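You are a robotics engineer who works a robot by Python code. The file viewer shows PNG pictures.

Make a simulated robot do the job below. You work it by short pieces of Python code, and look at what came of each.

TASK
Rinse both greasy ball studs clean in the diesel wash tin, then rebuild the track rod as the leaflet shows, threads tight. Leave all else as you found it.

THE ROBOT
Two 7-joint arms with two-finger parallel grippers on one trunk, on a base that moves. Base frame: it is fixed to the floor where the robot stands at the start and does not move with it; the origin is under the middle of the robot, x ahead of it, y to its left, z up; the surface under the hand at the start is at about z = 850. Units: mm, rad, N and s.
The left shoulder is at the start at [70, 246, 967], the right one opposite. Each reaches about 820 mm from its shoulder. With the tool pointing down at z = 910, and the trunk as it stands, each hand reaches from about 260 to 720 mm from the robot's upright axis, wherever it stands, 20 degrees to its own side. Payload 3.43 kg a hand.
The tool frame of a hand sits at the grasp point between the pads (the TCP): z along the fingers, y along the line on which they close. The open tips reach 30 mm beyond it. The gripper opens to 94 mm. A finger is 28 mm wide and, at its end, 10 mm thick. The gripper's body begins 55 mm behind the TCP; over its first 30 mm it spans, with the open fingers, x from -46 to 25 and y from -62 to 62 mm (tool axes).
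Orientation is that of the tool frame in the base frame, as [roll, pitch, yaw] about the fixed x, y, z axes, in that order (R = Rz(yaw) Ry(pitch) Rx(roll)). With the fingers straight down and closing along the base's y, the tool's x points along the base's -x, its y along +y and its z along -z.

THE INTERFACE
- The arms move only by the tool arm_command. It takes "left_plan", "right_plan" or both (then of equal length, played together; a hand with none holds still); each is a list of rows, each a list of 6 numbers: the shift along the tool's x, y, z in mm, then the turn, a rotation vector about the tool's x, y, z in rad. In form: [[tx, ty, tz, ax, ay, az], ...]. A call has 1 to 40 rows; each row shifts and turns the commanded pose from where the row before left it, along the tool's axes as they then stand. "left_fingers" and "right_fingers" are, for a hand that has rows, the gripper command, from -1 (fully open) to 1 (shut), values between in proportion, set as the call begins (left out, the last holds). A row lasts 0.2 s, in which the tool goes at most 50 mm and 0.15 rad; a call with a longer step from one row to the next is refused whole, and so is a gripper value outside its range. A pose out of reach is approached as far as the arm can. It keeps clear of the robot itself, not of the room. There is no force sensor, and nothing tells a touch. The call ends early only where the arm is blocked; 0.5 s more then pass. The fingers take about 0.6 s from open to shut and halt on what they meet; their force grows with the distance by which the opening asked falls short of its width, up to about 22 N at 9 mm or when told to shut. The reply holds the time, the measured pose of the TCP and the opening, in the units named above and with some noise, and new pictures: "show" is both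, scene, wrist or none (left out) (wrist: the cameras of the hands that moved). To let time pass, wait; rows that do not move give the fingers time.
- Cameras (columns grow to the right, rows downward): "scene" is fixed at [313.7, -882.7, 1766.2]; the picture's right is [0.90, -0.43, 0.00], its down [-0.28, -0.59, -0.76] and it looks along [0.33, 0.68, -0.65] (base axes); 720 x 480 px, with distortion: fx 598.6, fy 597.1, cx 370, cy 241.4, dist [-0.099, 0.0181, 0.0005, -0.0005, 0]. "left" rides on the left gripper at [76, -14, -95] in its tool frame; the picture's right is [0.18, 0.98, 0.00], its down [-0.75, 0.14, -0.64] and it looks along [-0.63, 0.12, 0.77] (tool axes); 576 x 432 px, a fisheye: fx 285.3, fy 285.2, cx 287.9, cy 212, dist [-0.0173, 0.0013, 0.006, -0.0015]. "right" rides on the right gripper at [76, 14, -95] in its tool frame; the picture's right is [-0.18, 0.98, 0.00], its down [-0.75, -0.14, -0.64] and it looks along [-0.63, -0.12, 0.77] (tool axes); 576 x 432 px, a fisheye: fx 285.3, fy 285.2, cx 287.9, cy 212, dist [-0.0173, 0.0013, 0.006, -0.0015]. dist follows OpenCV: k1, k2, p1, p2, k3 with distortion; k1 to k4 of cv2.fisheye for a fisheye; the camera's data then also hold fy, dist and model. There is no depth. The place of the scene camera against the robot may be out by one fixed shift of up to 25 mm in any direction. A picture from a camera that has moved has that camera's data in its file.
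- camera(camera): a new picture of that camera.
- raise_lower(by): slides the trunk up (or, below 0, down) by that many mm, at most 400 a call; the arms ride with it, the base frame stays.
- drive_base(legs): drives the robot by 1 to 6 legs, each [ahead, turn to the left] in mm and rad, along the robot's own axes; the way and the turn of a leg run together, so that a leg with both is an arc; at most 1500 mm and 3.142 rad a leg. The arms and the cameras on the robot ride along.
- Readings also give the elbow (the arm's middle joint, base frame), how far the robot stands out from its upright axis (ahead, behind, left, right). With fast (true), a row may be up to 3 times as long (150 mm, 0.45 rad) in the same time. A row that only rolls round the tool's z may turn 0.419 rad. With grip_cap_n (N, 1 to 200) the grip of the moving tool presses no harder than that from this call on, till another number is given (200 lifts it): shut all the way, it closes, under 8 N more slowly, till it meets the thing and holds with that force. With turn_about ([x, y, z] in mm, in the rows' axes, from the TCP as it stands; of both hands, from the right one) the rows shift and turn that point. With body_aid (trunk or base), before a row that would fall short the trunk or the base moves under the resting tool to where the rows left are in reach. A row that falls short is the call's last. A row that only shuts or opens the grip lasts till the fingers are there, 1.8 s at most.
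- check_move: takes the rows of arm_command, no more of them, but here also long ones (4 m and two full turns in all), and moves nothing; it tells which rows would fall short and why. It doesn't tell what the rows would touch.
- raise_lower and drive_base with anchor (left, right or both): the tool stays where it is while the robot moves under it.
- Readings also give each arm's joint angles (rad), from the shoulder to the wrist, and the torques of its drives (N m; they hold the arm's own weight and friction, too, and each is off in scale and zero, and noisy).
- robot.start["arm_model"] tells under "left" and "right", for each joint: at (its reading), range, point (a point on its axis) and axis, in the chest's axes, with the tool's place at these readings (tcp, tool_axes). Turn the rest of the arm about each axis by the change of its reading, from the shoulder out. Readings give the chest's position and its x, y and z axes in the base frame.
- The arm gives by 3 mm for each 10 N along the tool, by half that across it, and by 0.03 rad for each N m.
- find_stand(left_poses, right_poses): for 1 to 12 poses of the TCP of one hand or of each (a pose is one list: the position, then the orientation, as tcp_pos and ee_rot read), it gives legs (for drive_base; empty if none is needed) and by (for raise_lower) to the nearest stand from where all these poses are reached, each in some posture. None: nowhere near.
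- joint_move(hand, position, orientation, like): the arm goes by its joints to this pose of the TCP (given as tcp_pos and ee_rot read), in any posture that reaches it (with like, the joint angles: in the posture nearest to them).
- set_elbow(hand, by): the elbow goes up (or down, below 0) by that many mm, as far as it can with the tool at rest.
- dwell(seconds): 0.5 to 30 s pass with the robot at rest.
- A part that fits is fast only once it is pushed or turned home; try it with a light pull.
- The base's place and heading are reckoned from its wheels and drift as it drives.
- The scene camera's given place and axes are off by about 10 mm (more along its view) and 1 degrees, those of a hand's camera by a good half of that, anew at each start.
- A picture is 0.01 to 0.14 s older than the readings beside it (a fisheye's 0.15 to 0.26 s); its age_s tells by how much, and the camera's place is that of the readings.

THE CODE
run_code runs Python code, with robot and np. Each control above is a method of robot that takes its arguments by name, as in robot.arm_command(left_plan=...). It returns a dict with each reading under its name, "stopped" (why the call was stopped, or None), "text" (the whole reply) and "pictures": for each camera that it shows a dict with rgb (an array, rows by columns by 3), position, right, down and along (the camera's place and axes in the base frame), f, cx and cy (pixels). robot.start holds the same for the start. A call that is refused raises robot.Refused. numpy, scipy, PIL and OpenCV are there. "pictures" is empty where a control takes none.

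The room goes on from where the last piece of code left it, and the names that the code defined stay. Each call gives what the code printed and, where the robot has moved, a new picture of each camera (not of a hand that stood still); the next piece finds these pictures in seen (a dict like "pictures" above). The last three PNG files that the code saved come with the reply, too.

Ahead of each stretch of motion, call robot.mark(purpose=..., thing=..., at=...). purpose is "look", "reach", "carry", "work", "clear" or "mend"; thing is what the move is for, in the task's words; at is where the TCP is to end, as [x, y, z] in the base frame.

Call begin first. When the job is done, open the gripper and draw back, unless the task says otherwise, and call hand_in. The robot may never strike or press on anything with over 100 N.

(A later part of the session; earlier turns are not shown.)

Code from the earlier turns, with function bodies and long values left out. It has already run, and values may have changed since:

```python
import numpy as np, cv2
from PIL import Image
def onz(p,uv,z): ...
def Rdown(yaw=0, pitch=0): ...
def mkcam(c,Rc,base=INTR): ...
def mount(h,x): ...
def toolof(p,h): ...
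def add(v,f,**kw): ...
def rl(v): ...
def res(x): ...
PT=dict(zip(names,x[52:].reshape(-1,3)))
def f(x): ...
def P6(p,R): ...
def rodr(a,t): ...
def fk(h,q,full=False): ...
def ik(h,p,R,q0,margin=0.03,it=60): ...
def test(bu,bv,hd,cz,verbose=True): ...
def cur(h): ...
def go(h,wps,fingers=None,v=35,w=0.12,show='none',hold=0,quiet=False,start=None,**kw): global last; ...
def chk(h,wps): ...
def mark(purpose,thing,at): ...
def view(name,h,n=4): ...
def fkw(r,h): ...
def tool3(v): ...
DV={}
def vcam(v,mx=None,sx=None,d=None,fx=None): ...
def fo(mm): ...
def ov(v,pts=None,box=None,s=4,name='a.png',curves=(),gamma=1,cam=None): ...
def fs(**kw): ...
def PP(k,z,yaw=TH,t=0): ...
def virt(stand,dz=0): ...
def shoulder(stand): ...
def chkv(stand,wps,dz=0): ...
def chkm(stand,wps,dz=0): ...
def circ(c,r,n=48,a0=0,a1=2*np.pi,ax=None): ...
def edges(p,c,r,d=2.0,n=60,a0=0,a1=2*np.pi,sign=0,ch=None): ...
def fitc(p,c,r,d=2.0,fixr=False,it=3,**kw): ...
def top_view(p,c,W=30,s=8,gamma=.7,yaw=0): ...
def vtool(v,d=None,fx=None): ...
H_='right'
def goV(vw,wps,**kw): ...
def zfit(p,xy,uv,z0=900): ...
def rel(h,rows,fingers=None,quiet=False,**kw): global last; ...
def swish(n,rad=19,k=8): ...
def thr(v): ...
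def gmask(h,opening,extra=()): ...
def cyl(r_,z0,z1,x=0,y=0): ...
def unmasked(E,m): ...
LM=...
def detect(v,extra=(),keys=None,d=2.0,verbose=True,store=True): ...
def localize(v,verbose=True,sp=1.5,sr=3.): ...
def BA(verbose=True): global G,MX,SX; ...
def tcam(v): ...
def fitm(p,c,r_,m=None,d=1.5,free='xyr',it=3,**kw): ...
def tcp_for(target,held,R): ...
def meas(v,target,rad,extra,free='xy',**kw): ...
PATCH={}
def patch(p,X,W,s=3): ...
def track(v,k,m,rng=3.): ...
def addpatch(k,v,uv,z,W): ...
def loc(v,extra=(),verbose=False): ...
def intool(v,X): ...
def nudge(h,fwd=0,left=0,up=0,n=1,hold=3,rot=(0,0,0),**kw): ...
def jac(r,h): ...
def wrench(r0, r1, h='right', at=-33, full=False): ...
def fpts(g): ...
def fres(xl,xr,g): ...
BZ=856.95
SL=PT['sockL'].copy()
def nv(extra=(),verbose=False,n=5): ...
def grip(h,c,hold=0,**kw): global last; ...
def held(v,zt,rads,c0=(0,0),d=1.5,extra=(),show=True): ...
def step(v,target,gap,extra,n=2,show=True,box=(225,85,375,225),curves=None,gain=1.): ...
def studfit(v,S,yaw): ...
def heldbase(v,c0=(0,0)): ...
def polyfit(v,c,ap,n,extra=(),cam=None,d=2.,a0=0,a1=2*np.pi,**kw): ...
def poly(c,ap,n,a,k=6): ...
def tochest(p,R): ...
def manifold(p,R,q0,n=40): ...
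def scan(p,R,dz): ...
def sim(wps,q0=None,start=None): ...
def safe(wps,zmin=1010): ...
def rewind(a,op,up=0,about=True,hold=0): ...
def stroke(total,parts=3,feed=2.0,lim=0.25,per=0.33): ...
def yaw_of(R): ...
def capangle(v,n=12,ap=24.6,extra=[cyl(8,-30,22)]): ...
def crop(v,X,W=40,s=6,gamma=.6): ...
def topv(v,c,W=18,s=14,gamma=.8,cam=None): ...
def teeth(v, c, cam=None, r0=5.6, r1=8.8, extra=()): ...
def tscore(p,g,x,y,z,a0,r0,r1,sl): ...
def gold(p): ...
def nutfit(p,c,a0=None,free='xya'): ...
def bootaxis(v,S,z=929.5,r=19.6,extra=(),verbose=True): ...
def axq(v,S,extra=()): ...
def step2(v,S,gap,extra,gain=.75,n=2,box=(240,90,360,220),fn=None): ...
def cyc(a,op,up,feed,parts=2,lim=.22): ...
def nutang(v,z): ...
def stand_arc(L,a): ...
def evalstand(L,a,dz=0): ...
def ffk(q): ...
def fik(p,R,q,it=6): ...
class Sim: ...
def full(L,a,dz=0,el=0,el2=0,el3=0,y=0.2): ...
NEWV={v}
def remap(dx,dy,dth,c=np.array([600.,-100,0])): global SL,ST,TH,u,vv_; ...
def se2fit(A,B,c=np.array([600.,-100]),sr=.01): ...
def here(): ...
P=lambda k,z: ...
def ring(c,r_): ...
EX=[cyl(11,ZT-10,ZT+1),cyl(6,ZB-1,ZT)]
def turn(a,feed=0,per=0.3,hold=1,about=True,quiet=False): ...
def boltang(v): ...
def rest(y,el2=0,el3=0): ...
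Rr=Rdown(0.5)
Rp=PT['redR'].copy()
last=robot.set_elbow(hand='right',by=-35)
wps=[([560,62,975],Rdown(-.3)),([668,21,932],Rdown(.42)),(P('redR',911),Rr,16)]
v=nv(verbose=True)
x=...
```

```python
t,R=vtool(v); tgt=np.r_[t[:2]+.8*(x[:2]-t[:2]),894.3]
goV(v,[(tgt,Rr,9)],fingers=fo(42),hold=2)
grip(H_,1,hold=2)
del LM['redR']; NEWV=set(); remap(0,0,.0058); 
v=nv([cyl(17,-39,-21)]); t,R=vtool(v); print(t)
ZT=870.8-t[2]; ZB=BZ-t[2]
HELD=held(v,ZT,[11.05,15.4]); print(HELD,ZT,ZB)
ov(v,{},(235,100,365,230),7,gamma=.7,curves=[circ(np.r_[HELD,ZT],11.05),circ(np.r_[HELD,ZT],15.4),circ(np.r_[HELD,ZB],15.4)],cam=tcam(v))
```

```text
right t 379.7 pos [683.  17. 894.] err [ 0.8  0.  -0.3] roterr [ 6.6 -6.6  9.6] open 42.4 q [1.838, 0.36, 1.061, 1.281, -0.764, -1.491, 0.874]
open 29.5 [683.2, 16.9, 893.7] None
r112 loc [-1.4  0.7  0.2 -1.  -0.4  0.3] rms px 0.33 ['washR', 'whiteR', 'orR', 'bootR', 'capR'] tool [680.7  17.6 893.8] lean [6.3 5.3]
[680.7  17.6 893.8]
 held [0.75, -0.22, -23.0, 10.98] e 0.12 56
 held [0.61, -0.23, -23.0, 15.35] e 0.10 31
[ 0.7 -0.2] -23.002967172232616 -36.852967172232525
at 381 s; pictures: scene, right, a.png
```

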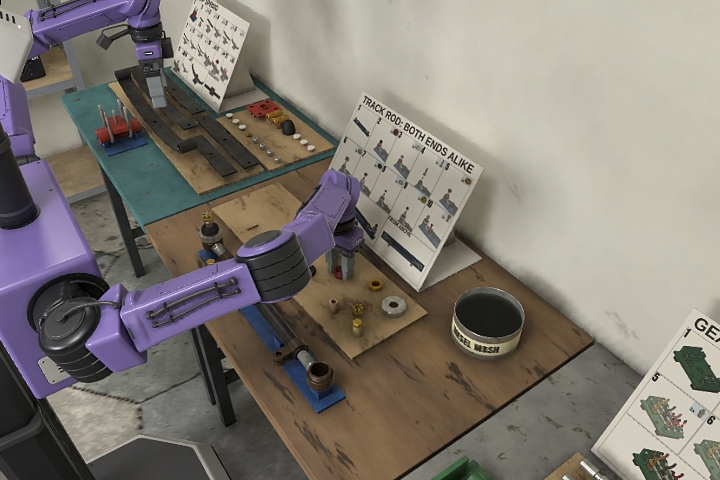

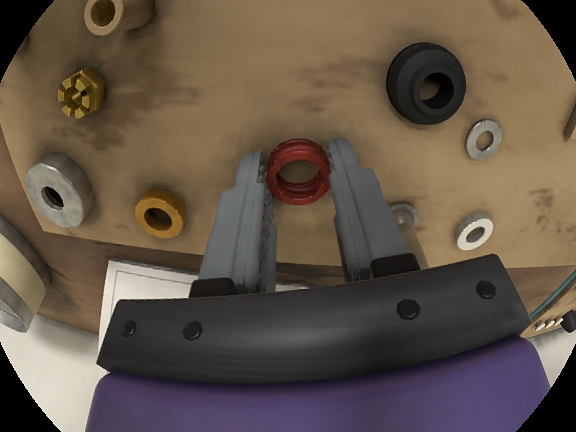

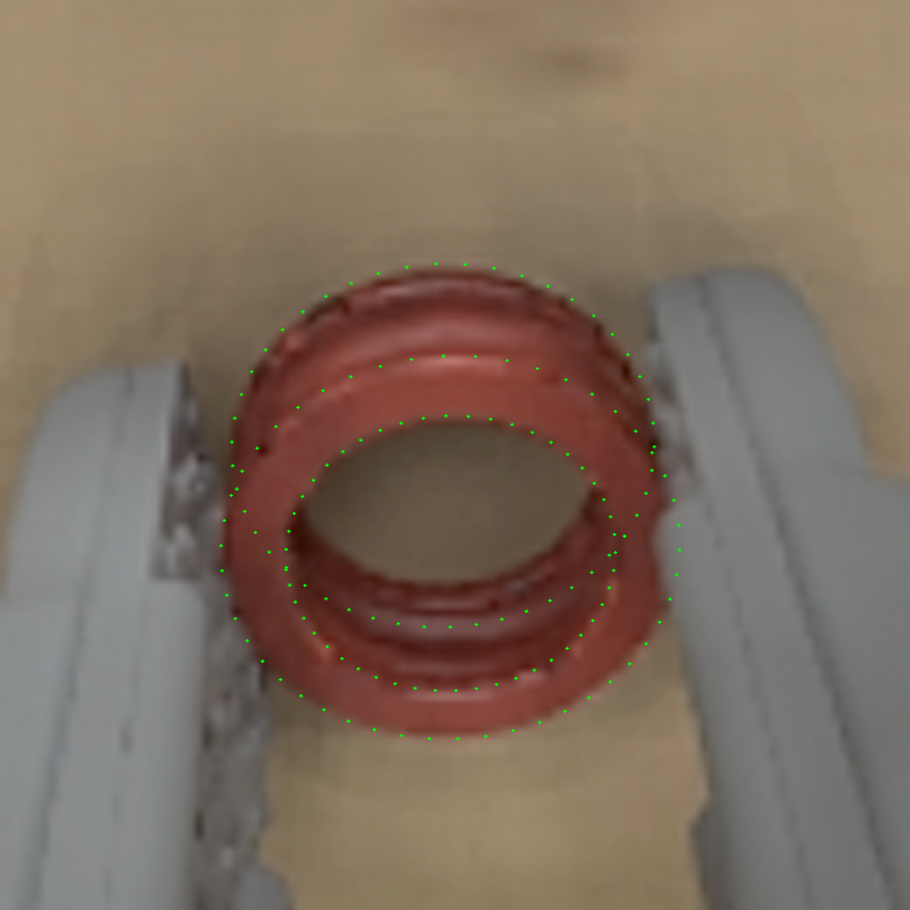

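```python
def plan(wps,zmin=1060,mmin=.1):
    s=Sim(here(),0,last['right_joint angles'])
    for i,w in enumerate(wps):
        y=yaw_of(w[1]); y=s.y+(y-s.y+np.pi)%(2*np.pi)-np.pi; s.tag=i; s.to(w[0],y)
    mg=min(l[1] for l in s.log); ez=min(l[3] for l in s.log); c=chk(H_,wps)
    print(c[:160],'| margin %.2f elbow min %.0f'%(mg,ez),s.q.round(2).tolist())
    assert 'every row' in c and mg>mmin and ez>zmin and abs(s.q[6])<2.9,'path not safe'
SR=PT['sockR'].copy(); t,R=vtool(v)
p1=tcp_for(SR+[0,0,36],[HELD[0],HELD[1],ZB],Rr)
wps=[(t+[-2,-3,28],Rr,15),([640,-55,975],Rr),(p1+[14,22,5],Rr),(p1,Rr,15)]
plan(wps)
mark('carry','right red spring',np.r_[p1[:2],952])
goV(v,wps,hold=3); print(last['right_elbow'])
EX=[cyl(17,ZB-1,ZT+1)]
v=nv(EX,True); held(v,ZT,[11.05,15.4],c0=HELD); print(intool(v,SR))
ov(v,{k:PT[k] for k in ['pFR','pBR','cFR']},(120,0,480,240),4,gamma=.7,curves=[circ(SR,16.15),circ(SR,19.3),circ(PT['clampR'],6.2),circ(PT['clampR'],11.67)])
```

```text
every row is in reach | margin 0.33 elbow min 1139 [2.48, 1.49, 0.85, 2.18, -0.7, -2.08, 1.04]
right t 384.0 pos [ 524.3 -245.2  993.7] err [3.5 0.8 1.1] roterr [-2.3  3.3  0.6] open 29.5 q [2.456, 1.477, 0.864, 2.171, -0.712, -2.066, 1.025]
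[278.2, -472.2, 1141.4]
sockR d [0. 0.] r [16.18] e 0.18 45 
r113 loc [-1.6  1.  -0.3  0.2  0.3 -0. ] rms px 0.02 ['sockR'] tool [ 522.2 -245.4  993. ] lean [-3.7 -1.8]
 held [0.59, -0.3, -23.0, 10.91] e 0.16 53
 held [1.04, -0.2, -23.0, 14.92] e 0.09 32
[ -0.5  -0.1 -73.3]
at 384 s; pictures: scene, right, a.png
```

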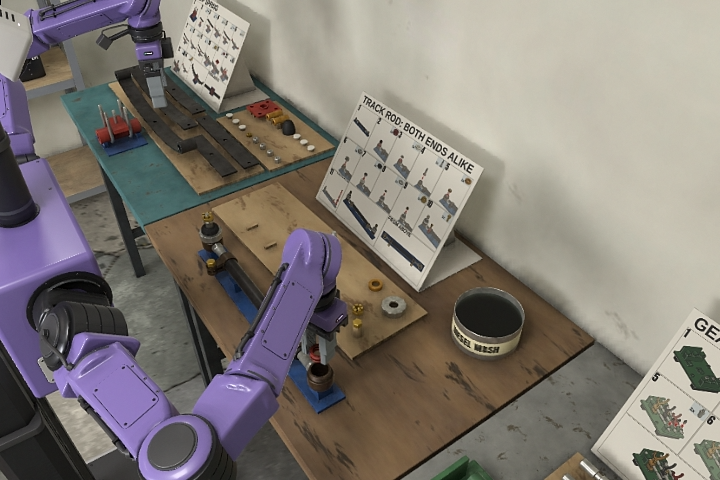

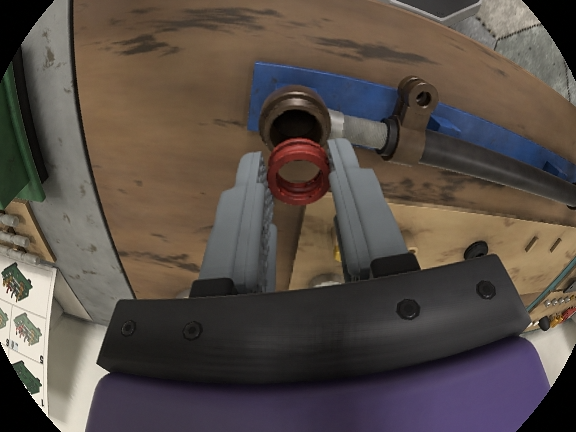

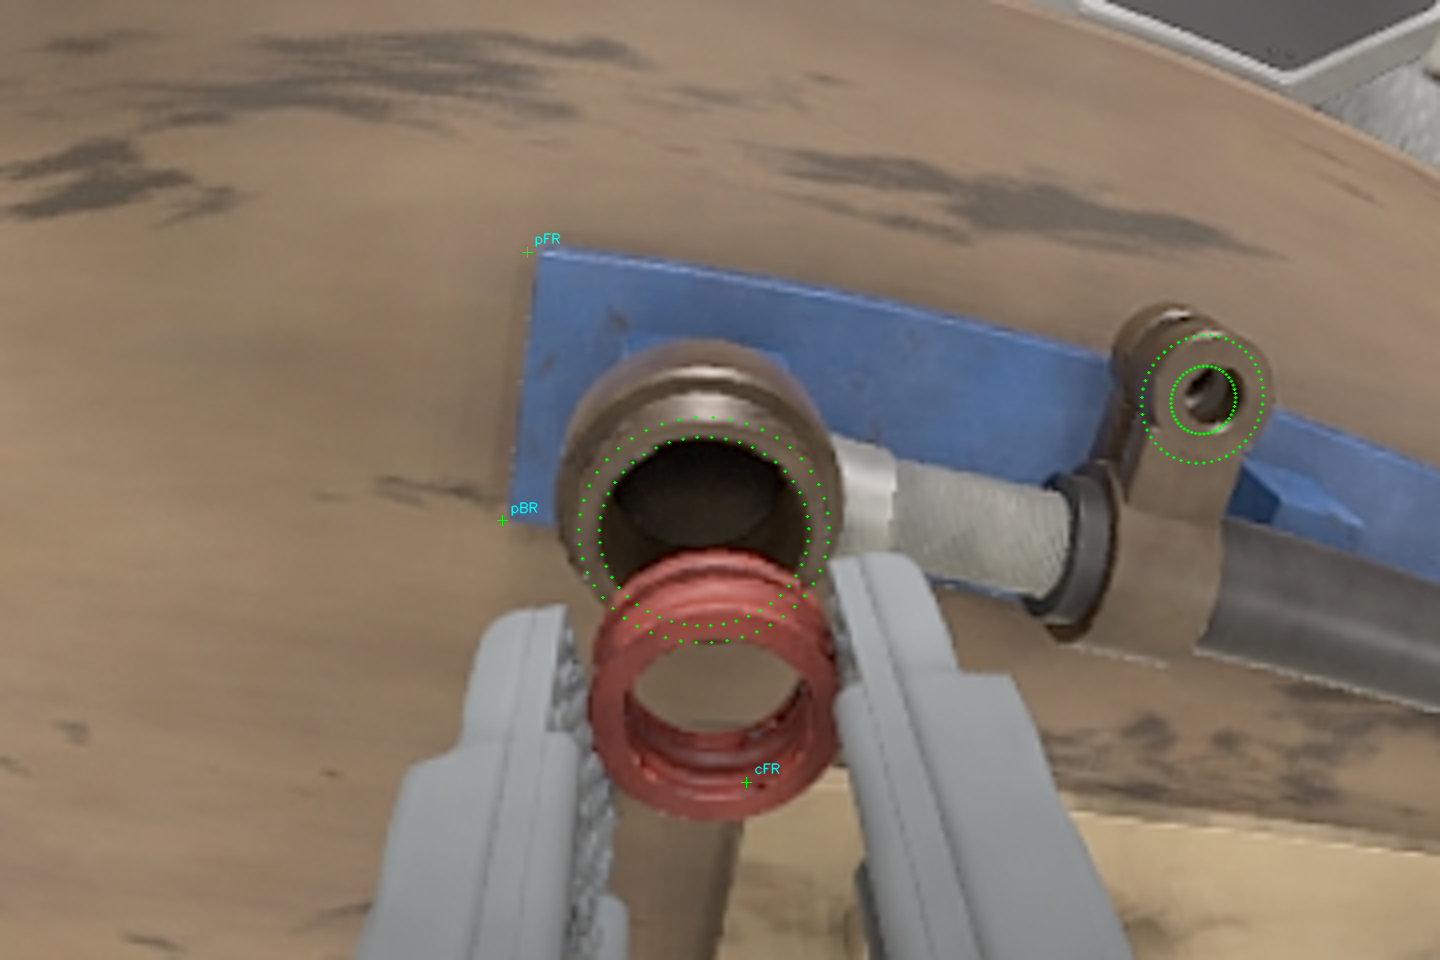

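```python
print(PATCH)
DV[v]=np.zeros(6); p=vcam(v); m=gmask(H_,last['right_opening'],EX); print(vtool(v)[0])
x,e,E=fitm(p,SR+[1.6,-1,0],16.15,m,d=2,free='xyr'); print('sock',x,e,len(E)); xs=x
c0=onz(p,np.array([(1212+.5)/4-.5+120,(396+.5)/4-.5]),906.8)
xa,e,E=fitm(p,c0,6.0,m,d=1.2,free='xyr'); print('hole',xa,e,len(E))
xb,e,E=fitm(p,c0,11.67,m,d=1.2,free='xyr'); print('ear',xb,e,len(E))
print('dist R',np.linalg.norm(xs[:2]-xb[:2]),np.linalg.norm(xs[:2]-xa[:2]),'L',np.linalg.norm((SL-PT['clampL'])[:2]))
ov(v,{},(250,60,460,170),7,gamma=.7,curves=[circ(xs[:3],xs[3]),circ(xa[:3],xa[3],24),circ(xb[:3],xb[3])])
```

```text
{'kPFL': ('r20', 8), 'k1': ('r20', 16), 'k2': ('r20', 13), 'k3': ('r20', 11), 'k4': ('r20', 15), 'kPFL2': ('r53', 8), 'kPBL2': ('r53', 8)}
[ 523.8 -246.3  993.3]
sock [ 523.2 -246.8  919.7   16.2] 0.18595842662270812 45
hole [ 472.6 -172.3  906.8    5.5] 0.20957932776339572 60
ear [ 472.5 -172.2  906.8   11.8] 0.11082347684643956 50
dist R 90.19882232141325 90.0626781915824 L 90.42272007555982
at 384 s; pictures: a.png
```

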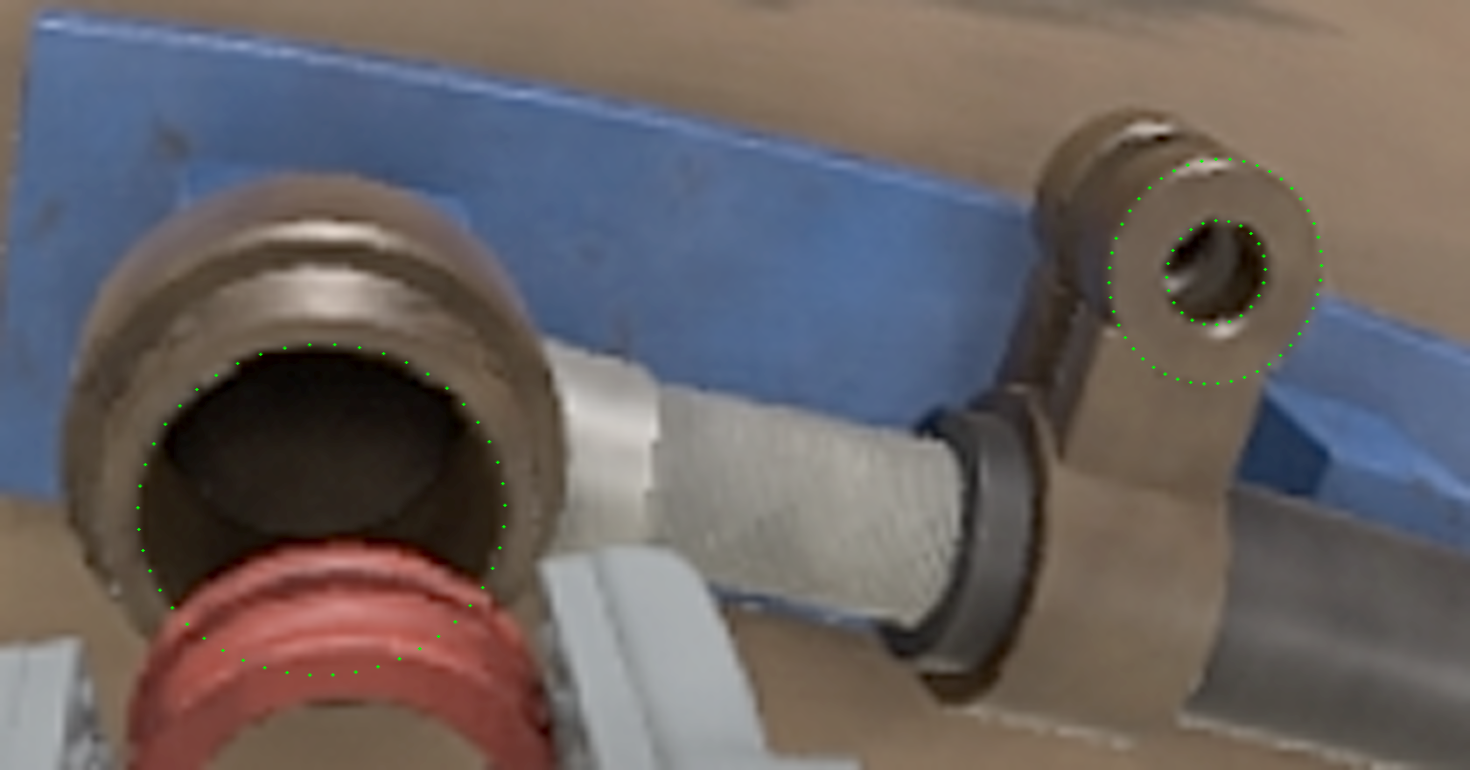

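```python
PT['sockR']=xs[:3].copy(); PT['clampR']=np.r_[(xa[:2]+xb[:2])/2,906.8]; SR=PT['sockR'].copy(); LM['clampR']=[5.8,11.7]; LM.pop('clampL',None)
for k in ['kPFL','k1','k2','k3','k4','kPFL2','kPBL2']: PATCH.pop(k)
for k,uv,z,W in [('kR1',(257,65),854.8,8),('kR2',(152,45),848.8,18),('kR3',(225,20),848.8,16),('kR4',(330,44),848.8,14),('kR5',(224,122),848.8,10),('kR6',(405,55),848.8,14),('kR7',(410,185),848.8,18),('kR8',(138,183),848.8,10)]:
    addpatch(k,v,np.array(uv,float),z,W)
VR0=v
HELD=np.array([0.7,-0.25])
rfree=last
v,off,gap,w=step(v,SR,1.8,EX,n=3,gain=.75,box=(225,85,375,225),curves=[circ(SR,16.15)])
loc(v,EX,True); print(intool(v,SR))
```

```text
F [5.6, -0.5, -1.9] M [0.08, 0.96, 0.02] res [-0.67, -0.22, 0.27, -0.08, 0.02, -0.01, 0.0]
r114 loc [ 0.2  0.9 -0.3  0.1  0.9 -0.5] rms px 0.06 ['clampR', 'kR1', 'kR2', 'kR4', 'kR5', 'kR6', 'kR8'] tool [ 522.8 -246.8  957.8] lean [-3.4 -2.7]
  offset fwd,left [-0.15, 0.09] gap 1.2
clampR d [-0.  -0.1] r [5.54, 11.82] e 0.15 110 
kR1 ncc 0.98 [0.  0.1]
kR2 ncc 1.00 [ 0. -0.]
kR4 ncc 1.00 [-0.  0.]
kR5 ncc 0.99 [-0.  0.]
kR6 ncc 0.98 [0.1 0. ]
kR8 ncc 0.99 [-0. -0.]
r114 loc [ 0.2  0.9 -0.3  0.1  0.9 -0.5] rms px 0.06 ['clampR', 'kR1', 'kR2', 'kR4', 'kR5', 'kR6', 'kR8'] tool [ 522.8 -246.8  957.8] lean [-3.4 -2.7]
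[  0.6  -0.2 -38.1]
at 385 s; pictures: scene, right, a.png
```

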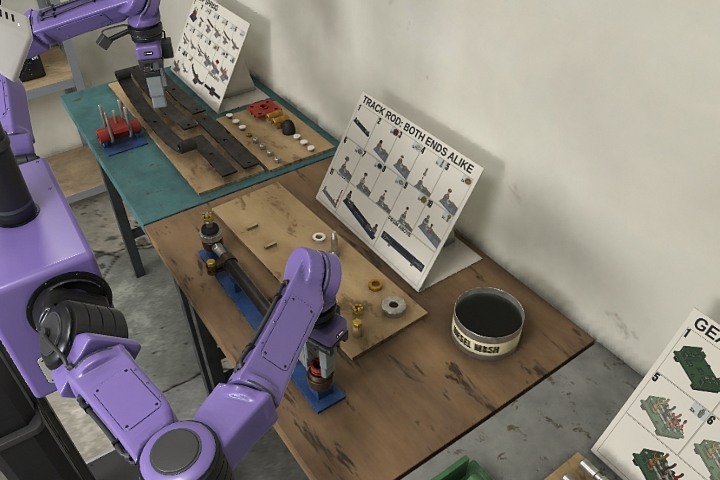

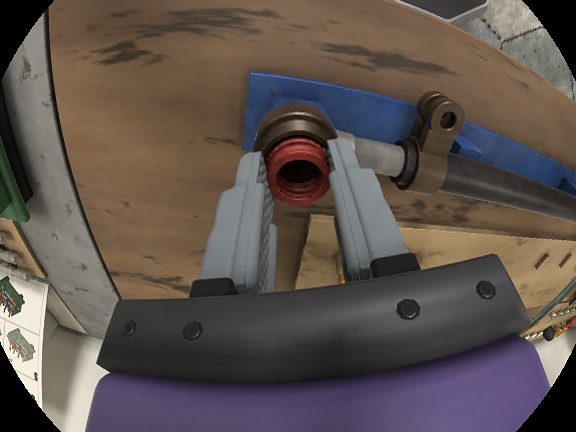

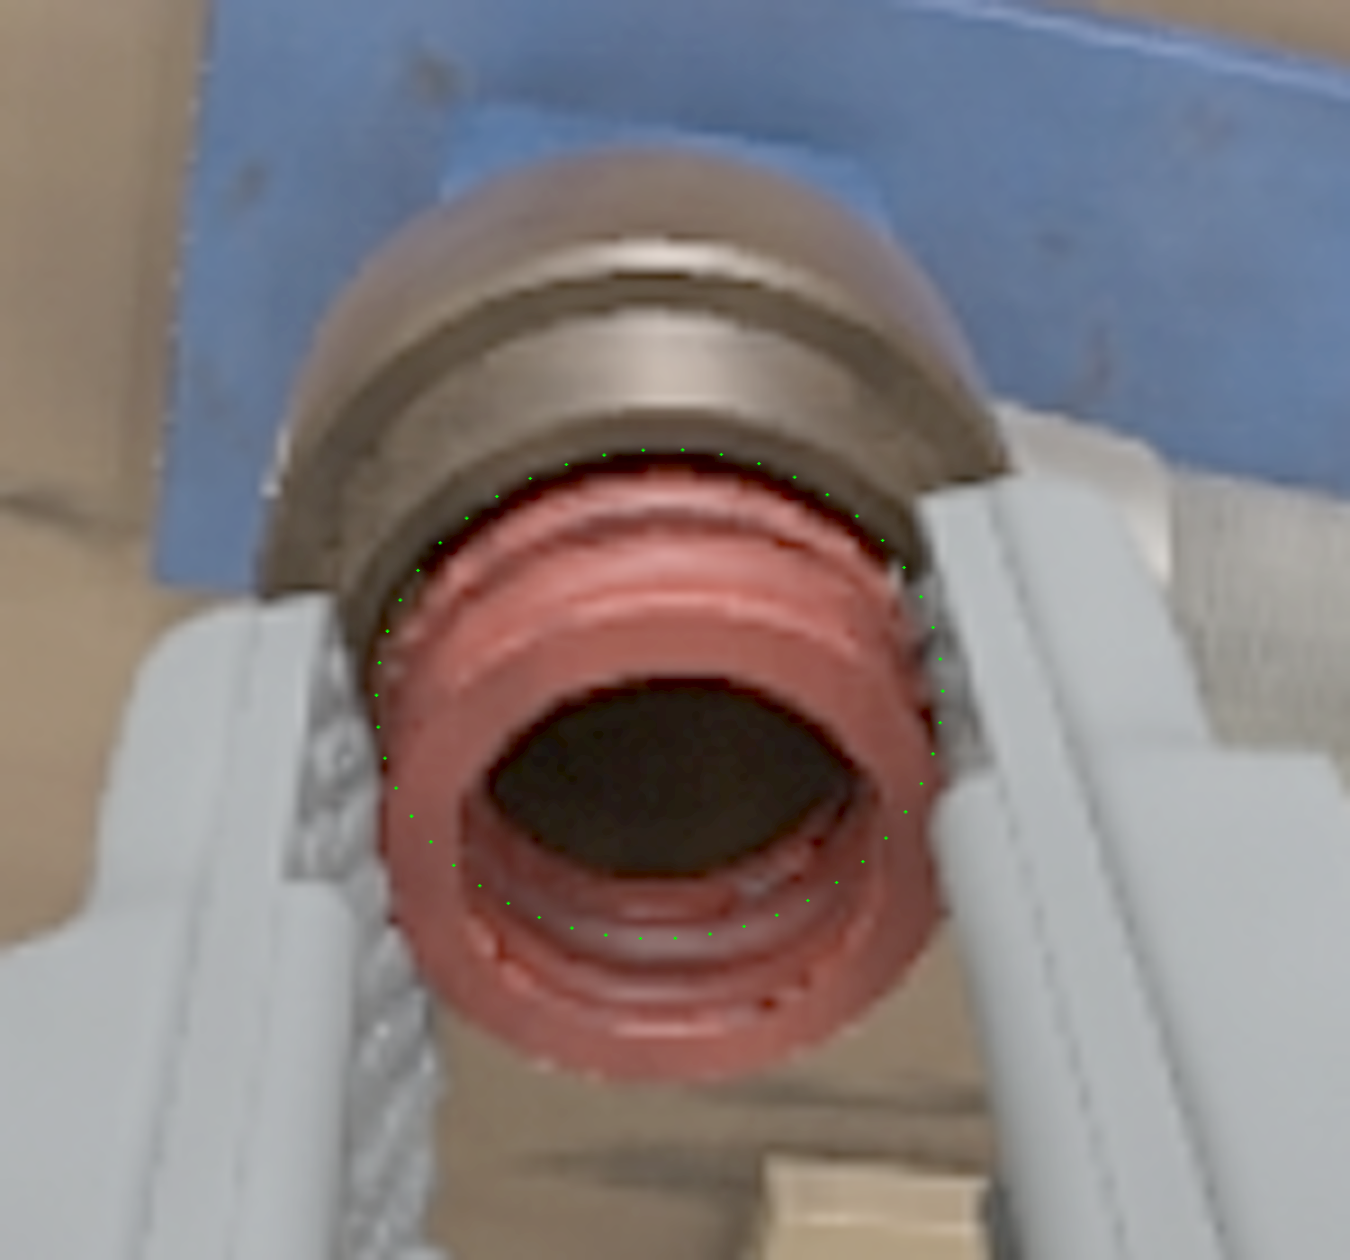

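```python
v,off,gap,w=step(v,SR,-4.3,EX,n=2,gain=.5,box=(225,85,375,225),curves=[circ(SR,16.15)])
held(v,ZT,[11.05,15.4],c0=HELD)
```

```text
F [0.8, -1.8, 2.4] M [0.22, 0.13, -0.03] res [0.28, -0.04, -0.13, -0.02, 0.0, 0.0, -0.0]
r115 loc [-0.4  0.7 -0.1  0.7  1.1 -0.9] rms px 0.05 ['clampR', 'kR1', 'kR2', 'kR4', 'kR5', 'kR6', 'kR8'] tool [ 522.5 -246.8  952.3] lean [-2.  -1.6]
  offset fwd,left [0.04, -0.14] gap -4.3
 held [0.69, -0.25, -23.0, 10.95] e 0.10 52
 held [1.01, -0.36, -23.0, 14.84] e 0.08 32
at 386 s; pictures: scene, right, a.png
```

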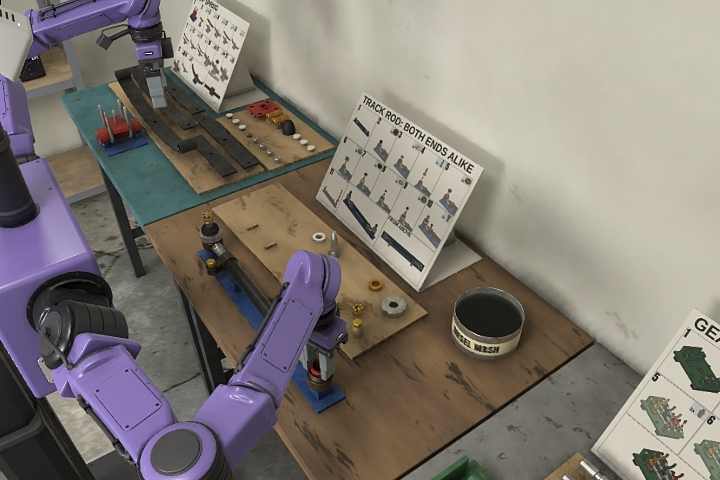

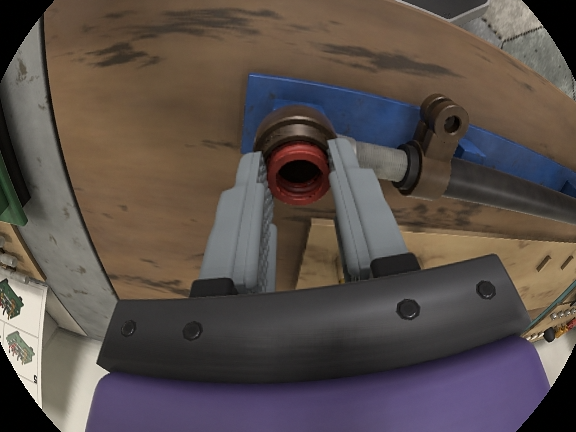

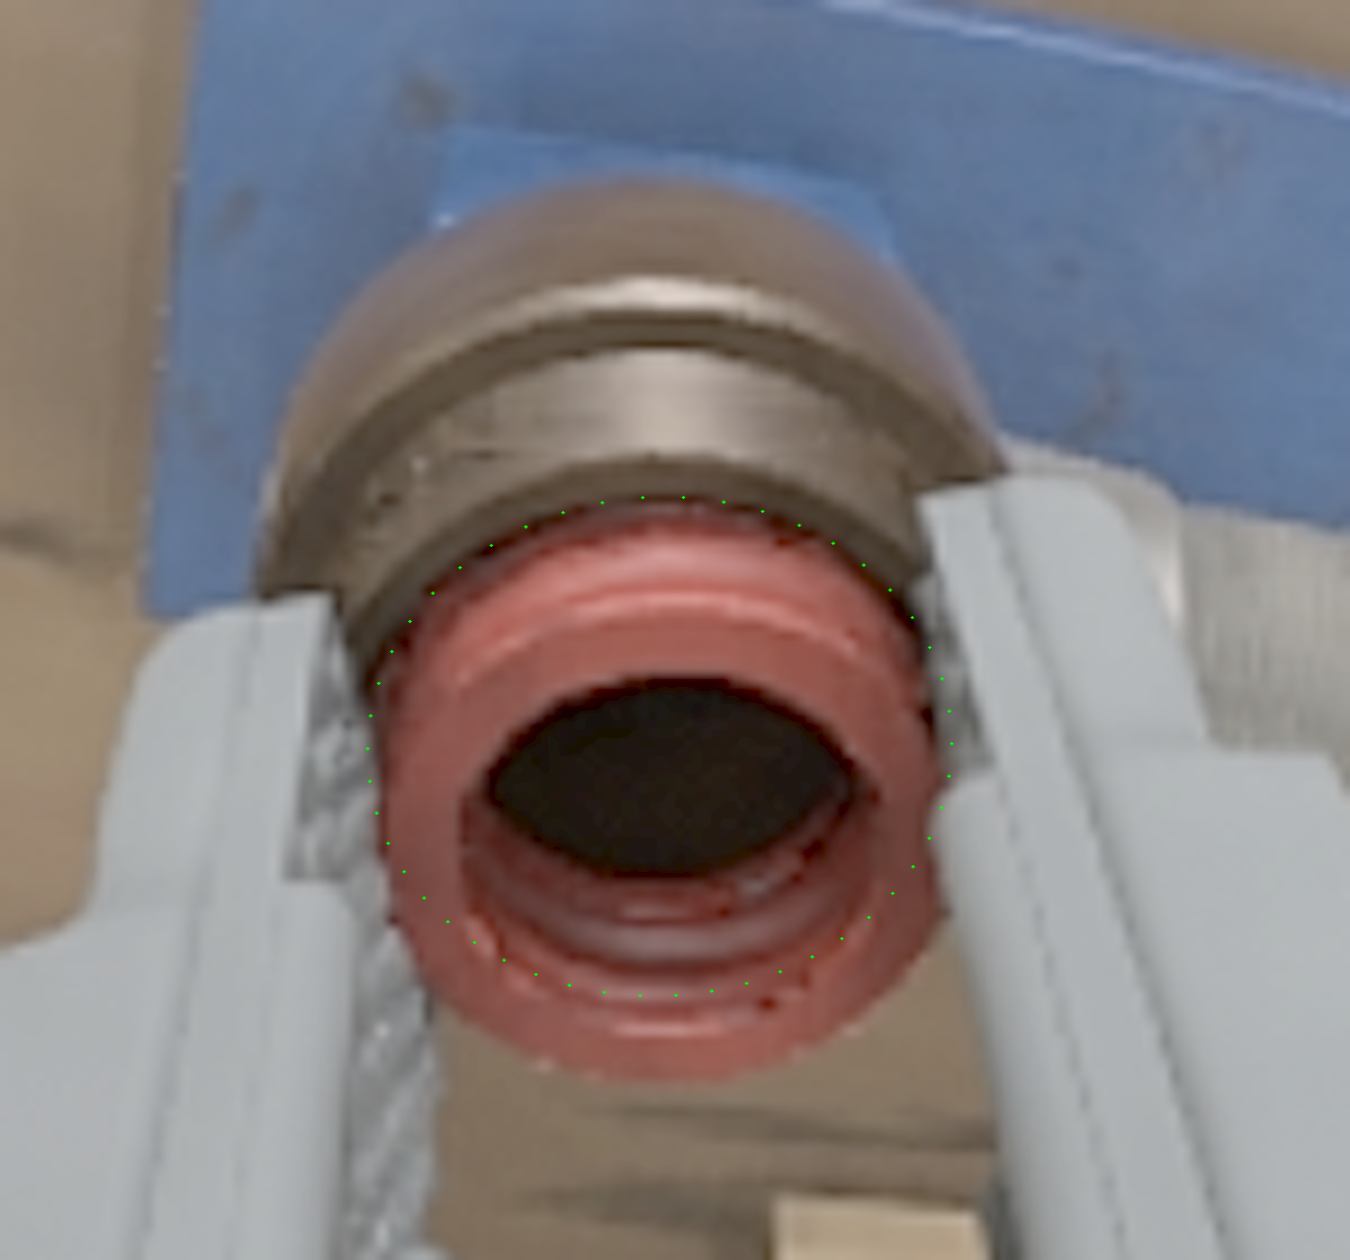

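```python
mark('clear','right red spring',[522.5,-246.8,953])
grip(H_,fo(45),hold=3)
v=nv()
a=ov(v,{},(235,95,365,225),6,None,gamma=.55,curves=[circ(SR,16.15)]); b=ov('r26',{},(235,95,365,225),6,None,gamma=.55)
Image.fromarray(np.hstack([a,b])).save('a.png')
```

```text
open 45.1 [522.6, -247.7, 951.8] None
r116 loc [-0.3  0.9 -0.1 -1.1  0.3 -0.8] rms px 0.11 ['sockR', 'clampR', 'kR1', 'kR2', 'kR4', 'kR6', 'kR8'] tool [ 522.4 -246.6  952. ] lean [-1.9 -3. ]
at 388 s; pictures: scene, right, a.png
```

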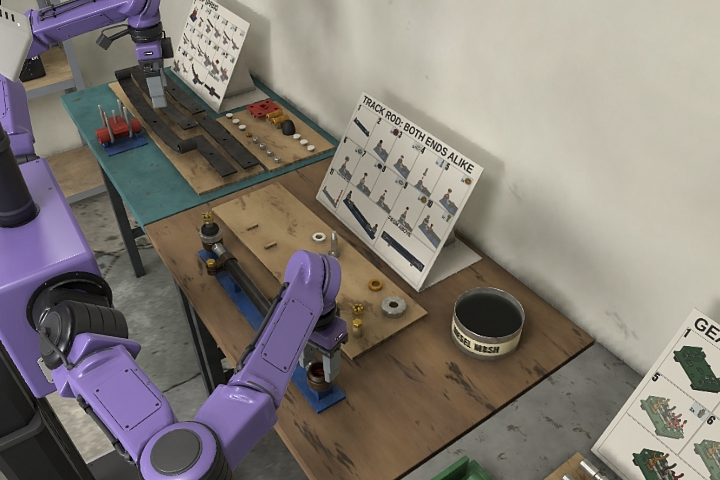

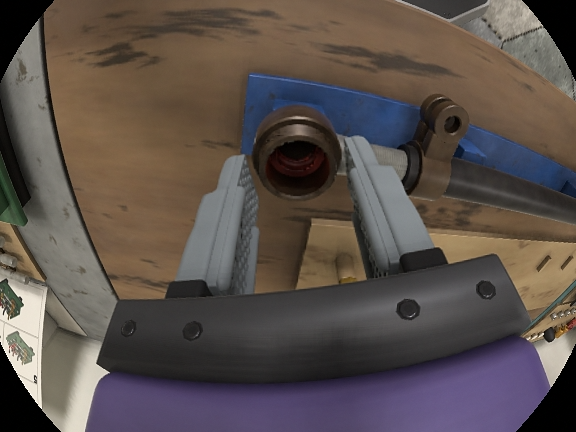

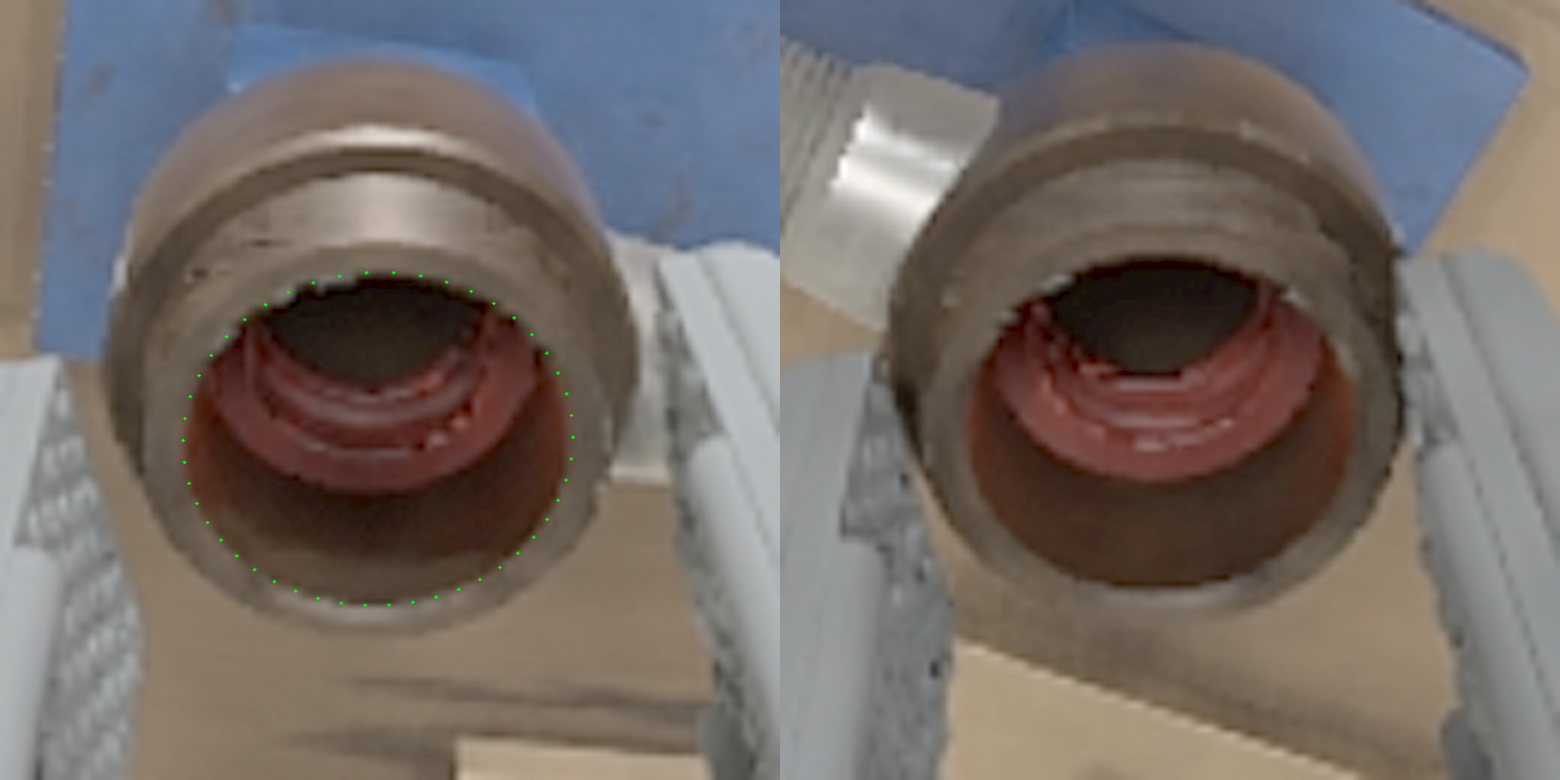

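```python
Wp=PT['whiteR'].copy()
wps=[([524,-244,972],Rr,20),([600,-60,985],Rr,45),([672,130,965],Rr,45),([Wp[0]-1,Wp[1]-1,930],Rr),(np.r_[Wp[:2],906],Rr,14)]
plan(wps)
mark('reach','right white seat',np.r_[Wp[:2],891.3])
go(H_,wps,fingers=fo(44),hold=3)
v=nv(verbose=True)
xs=[meas(v,Wp,r_,(),free='xyr')[0] for r_ in (8.1,15.4)]
ov(v,{},(235,90,365,220),7,gamma=1,curves=[circ(x[:3],x[3]) for x in xs])
```

```text
every row is in reach | margin 0.26 elbow min 1141 [1.72, -0.14, 1.07, 0.69, -0.57, -1.64, 0.88]
right t 391.5 pos [686.3 153.6 905.8] err [ 0.3  0.3 -0.2] roterr [-2.3  3.3  0.6] open 43.8 q [1.717, -0.141, 1.082, 0.677, -0.576, -1.655, 0.885]
washR d [-0.  0.] r [6.43, 12.51] e 0.09 112 
whiteR d [ 0.  -0.1] r [8.05, 15.38] e 0.18 119 
orR d [ 0.1 -0. ] r [8.88] e 0.08 55 
r117 loc [-1.4  0.8 -0.9  1.   0.6  0.4] rms px 0.09 ['washR', 'whiteR', 'orR'] tool [684.2 154.2 905.3] lean [-2.9 -1. ]
world [685.85, 153.23, 864.55, 8.05] e 0.15 56 in tool (fwd,left,up) [1.09, -1.62, -40.75]
world [686.06, 153.37, 864.55, 15.43] e 0.16 60 in tool (fwd,left,up) [1.34, -1.6, -40.75]
at 392 s; pictures: scene, right, a.png
```

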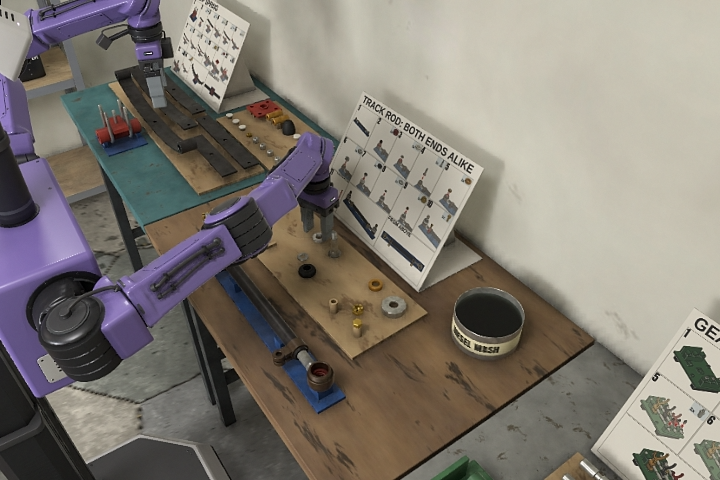

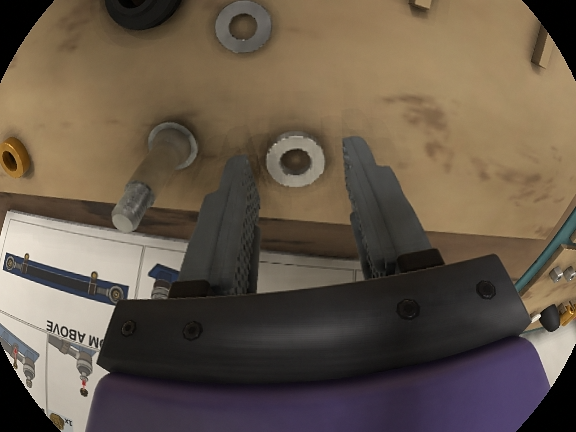

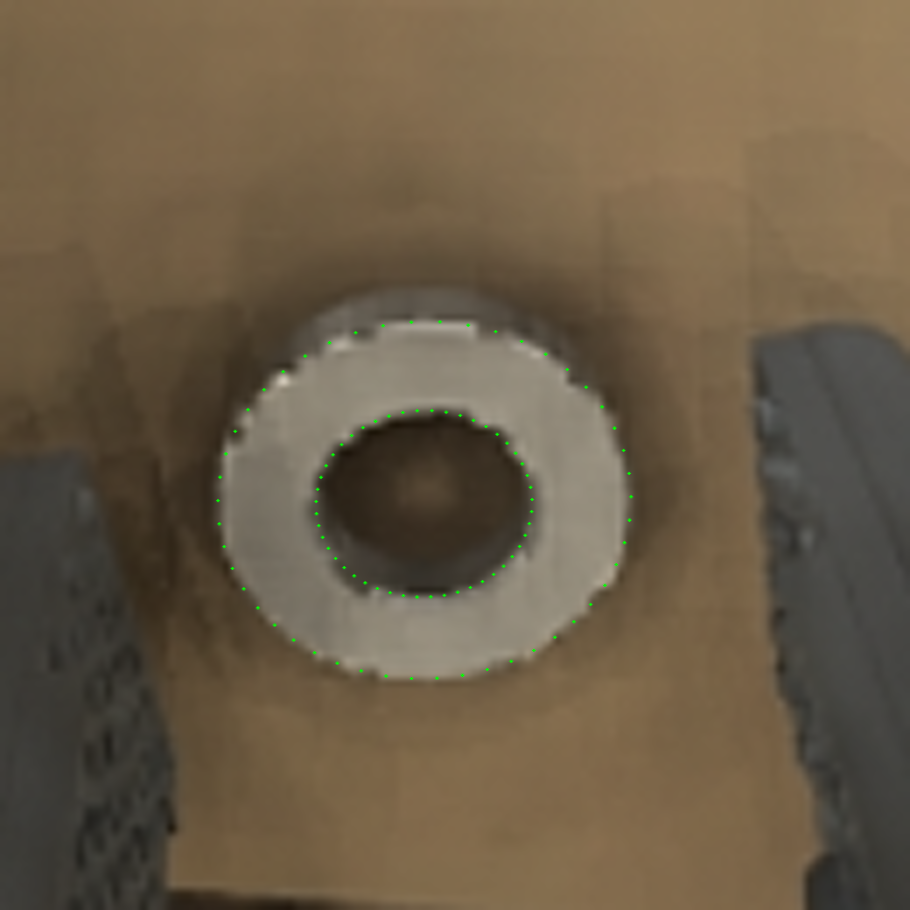

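```python
ov(v,{},(100,110,210,240),7,name='b.png',gamma=.8); vW=v
t,R=vtool(v); c=(xs[0][:2]+xs[1][:2])/2; tgt=np.r_[t[:2]+.8*(c-t[:2]),891.0]
goV(v,[(tgt,Rr,8)],fingers=fo(40),hold=2)
grip(H_,1,hold=2)
del LM['whiteR']
v=nv([cyl(17,-36,-24)]); t,R=vtool(v); print(t)
ZT=864.5-t[2]; ZB=BZ-t[2]
HELD=held(v,ZT,[8.1,15.4]); print(HELD,ZT,ZB)
ov(v,{},(235,100,365,230),7,gamma=.9,curves=[circ(np.r_[HELD,ZT],8.1),circ(np.r_[HELD,ZT],15.4),circ(np.r_[HELD,ZB],15.4)],cam=tcam(v))
```

```text
right t 392.4 pos [688.4 153.8 891.5] err [2.8 0.3 0.5] roterr [-2.3  3.3  0.6] open 39.8 q [1.688, -0.157, 1.068, 0.646, -0.586, -1.634, 0.862]
open 30.2 [688.4, 153.7, 891.6] None
r118 loc [-1.5  0.7 -0.2  0.1  0.1 -0.3] rms px 0.01 ['washR'] tool [686.  154.1 891.7] lean [0.5 6.4]
[686.  154.1 891.7]
 held [-0.37, -0.21, -27.19, 8.01] e 0.09 56
 held [-0.03, -0.24, -27.19, 15.57] e 0.10 37
[-0.2 -0.2] -27.194110674582817 -34.74411067458277
at 393 s; pictures: scene, right, b.png, a.png
```

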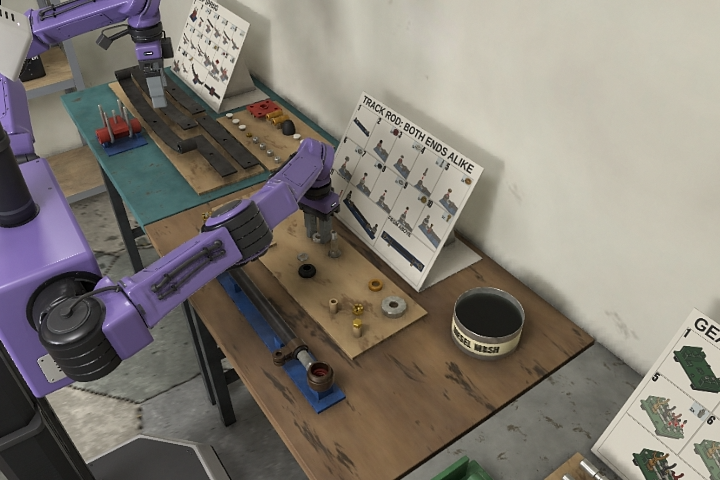

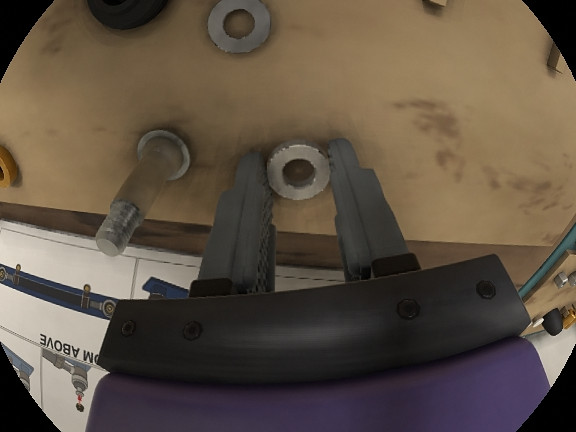

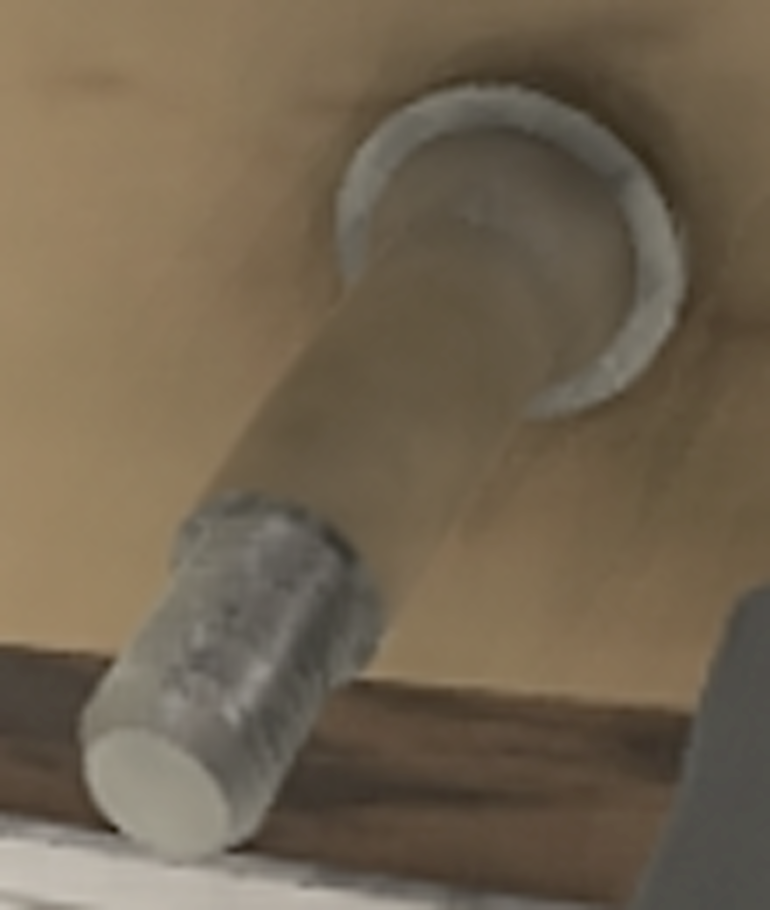

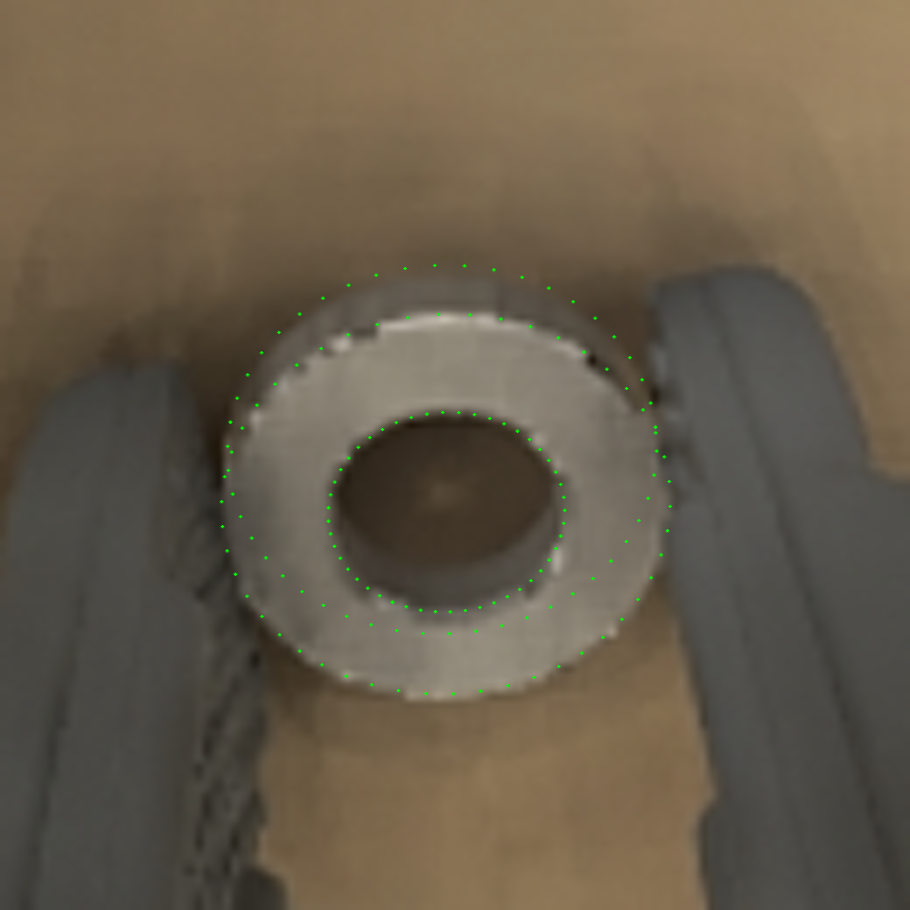

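```python
t,R=vtool(v); HELD=np.array([-0.15,-0.22])
p1=tcp_for(SR+[0,0,7],[HELD[0],HELD[1],ZB],Rr)
wps=[(t+[-3,1,35],Rr,18),([660,135,968],Rr),([590,-70,985],Rr,45),(p1+[6,18,12],Rr,45),(p1,Rr,12)]
plan(wps)
mark('carry','right white seat',np.r_[p1[:2],952])
goV(v,wps,hold=3); print(last['right_elbow'])
EX=[cyl(17,ZB-1,ZT+1)]
v=nv(EX); held(v,ZT,[8.1,15.4],c0=HELD); print(intool(v,SR))
v,off,gap,w=step(v,SR,1.0,EX,n=2,gain=.75,box=(225,85,375,225),curves=[circ(SR,16.15)])
```

```text
every row is in reach | margin 0.27 elbow min 1139 [2.46, 1.49, 0.76, 2.19, -0.84, -1.95, 0.97]
right t 397.2 pos [ 523.9 -246.7  964.9] err [ 0.6 -0.2  3.4] roterr [-5.  -0.5  1.6] open 30.2 q [2.44, 1.492, 0.798, 2.189, -0.822, -1.976, 0.976]
[272.9, -473.8, 1138.0]
r119 loc [ 0.5  0.1  0.3 -4.1  1.4 -0. ] rms px 0.21 ['sockR', 'clampR', 'kR1', 'kR2', 'kR4', 'kR5', 'kR6', 'kR8'] tool [ 523.9 -246.8  964. ] lean [-1.1 -9.1]
 held [-0.43, -0.2, -27.19, 7.98] e 0.09 60
 held [0.28, -0.17, -27.19, 15.17] e 0.10 33
[ -0.4   0.6 -44.3]
F [2.4, 0.7, -1.1] M [-0.12, 0.33, 0.0] res [-0.16, -0.09, 0.06, -0.02, 0.0, -0.0, 0.0]
r120 loc [ 0.2 -0.5  0.7  0.   0.5 -0.3] rms px 0.05 ['clampR', 'kR1', 'kR2', 'kR4', 'kR5', 'kR6', 'kR8'] tool [ 523.3 -246.4  955.2] lean [-0.8 -4.7]
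  offset fwd,left [-0.03, 0.03] gap 0.8
at 398 s; pictures: scene, right, a.png
```

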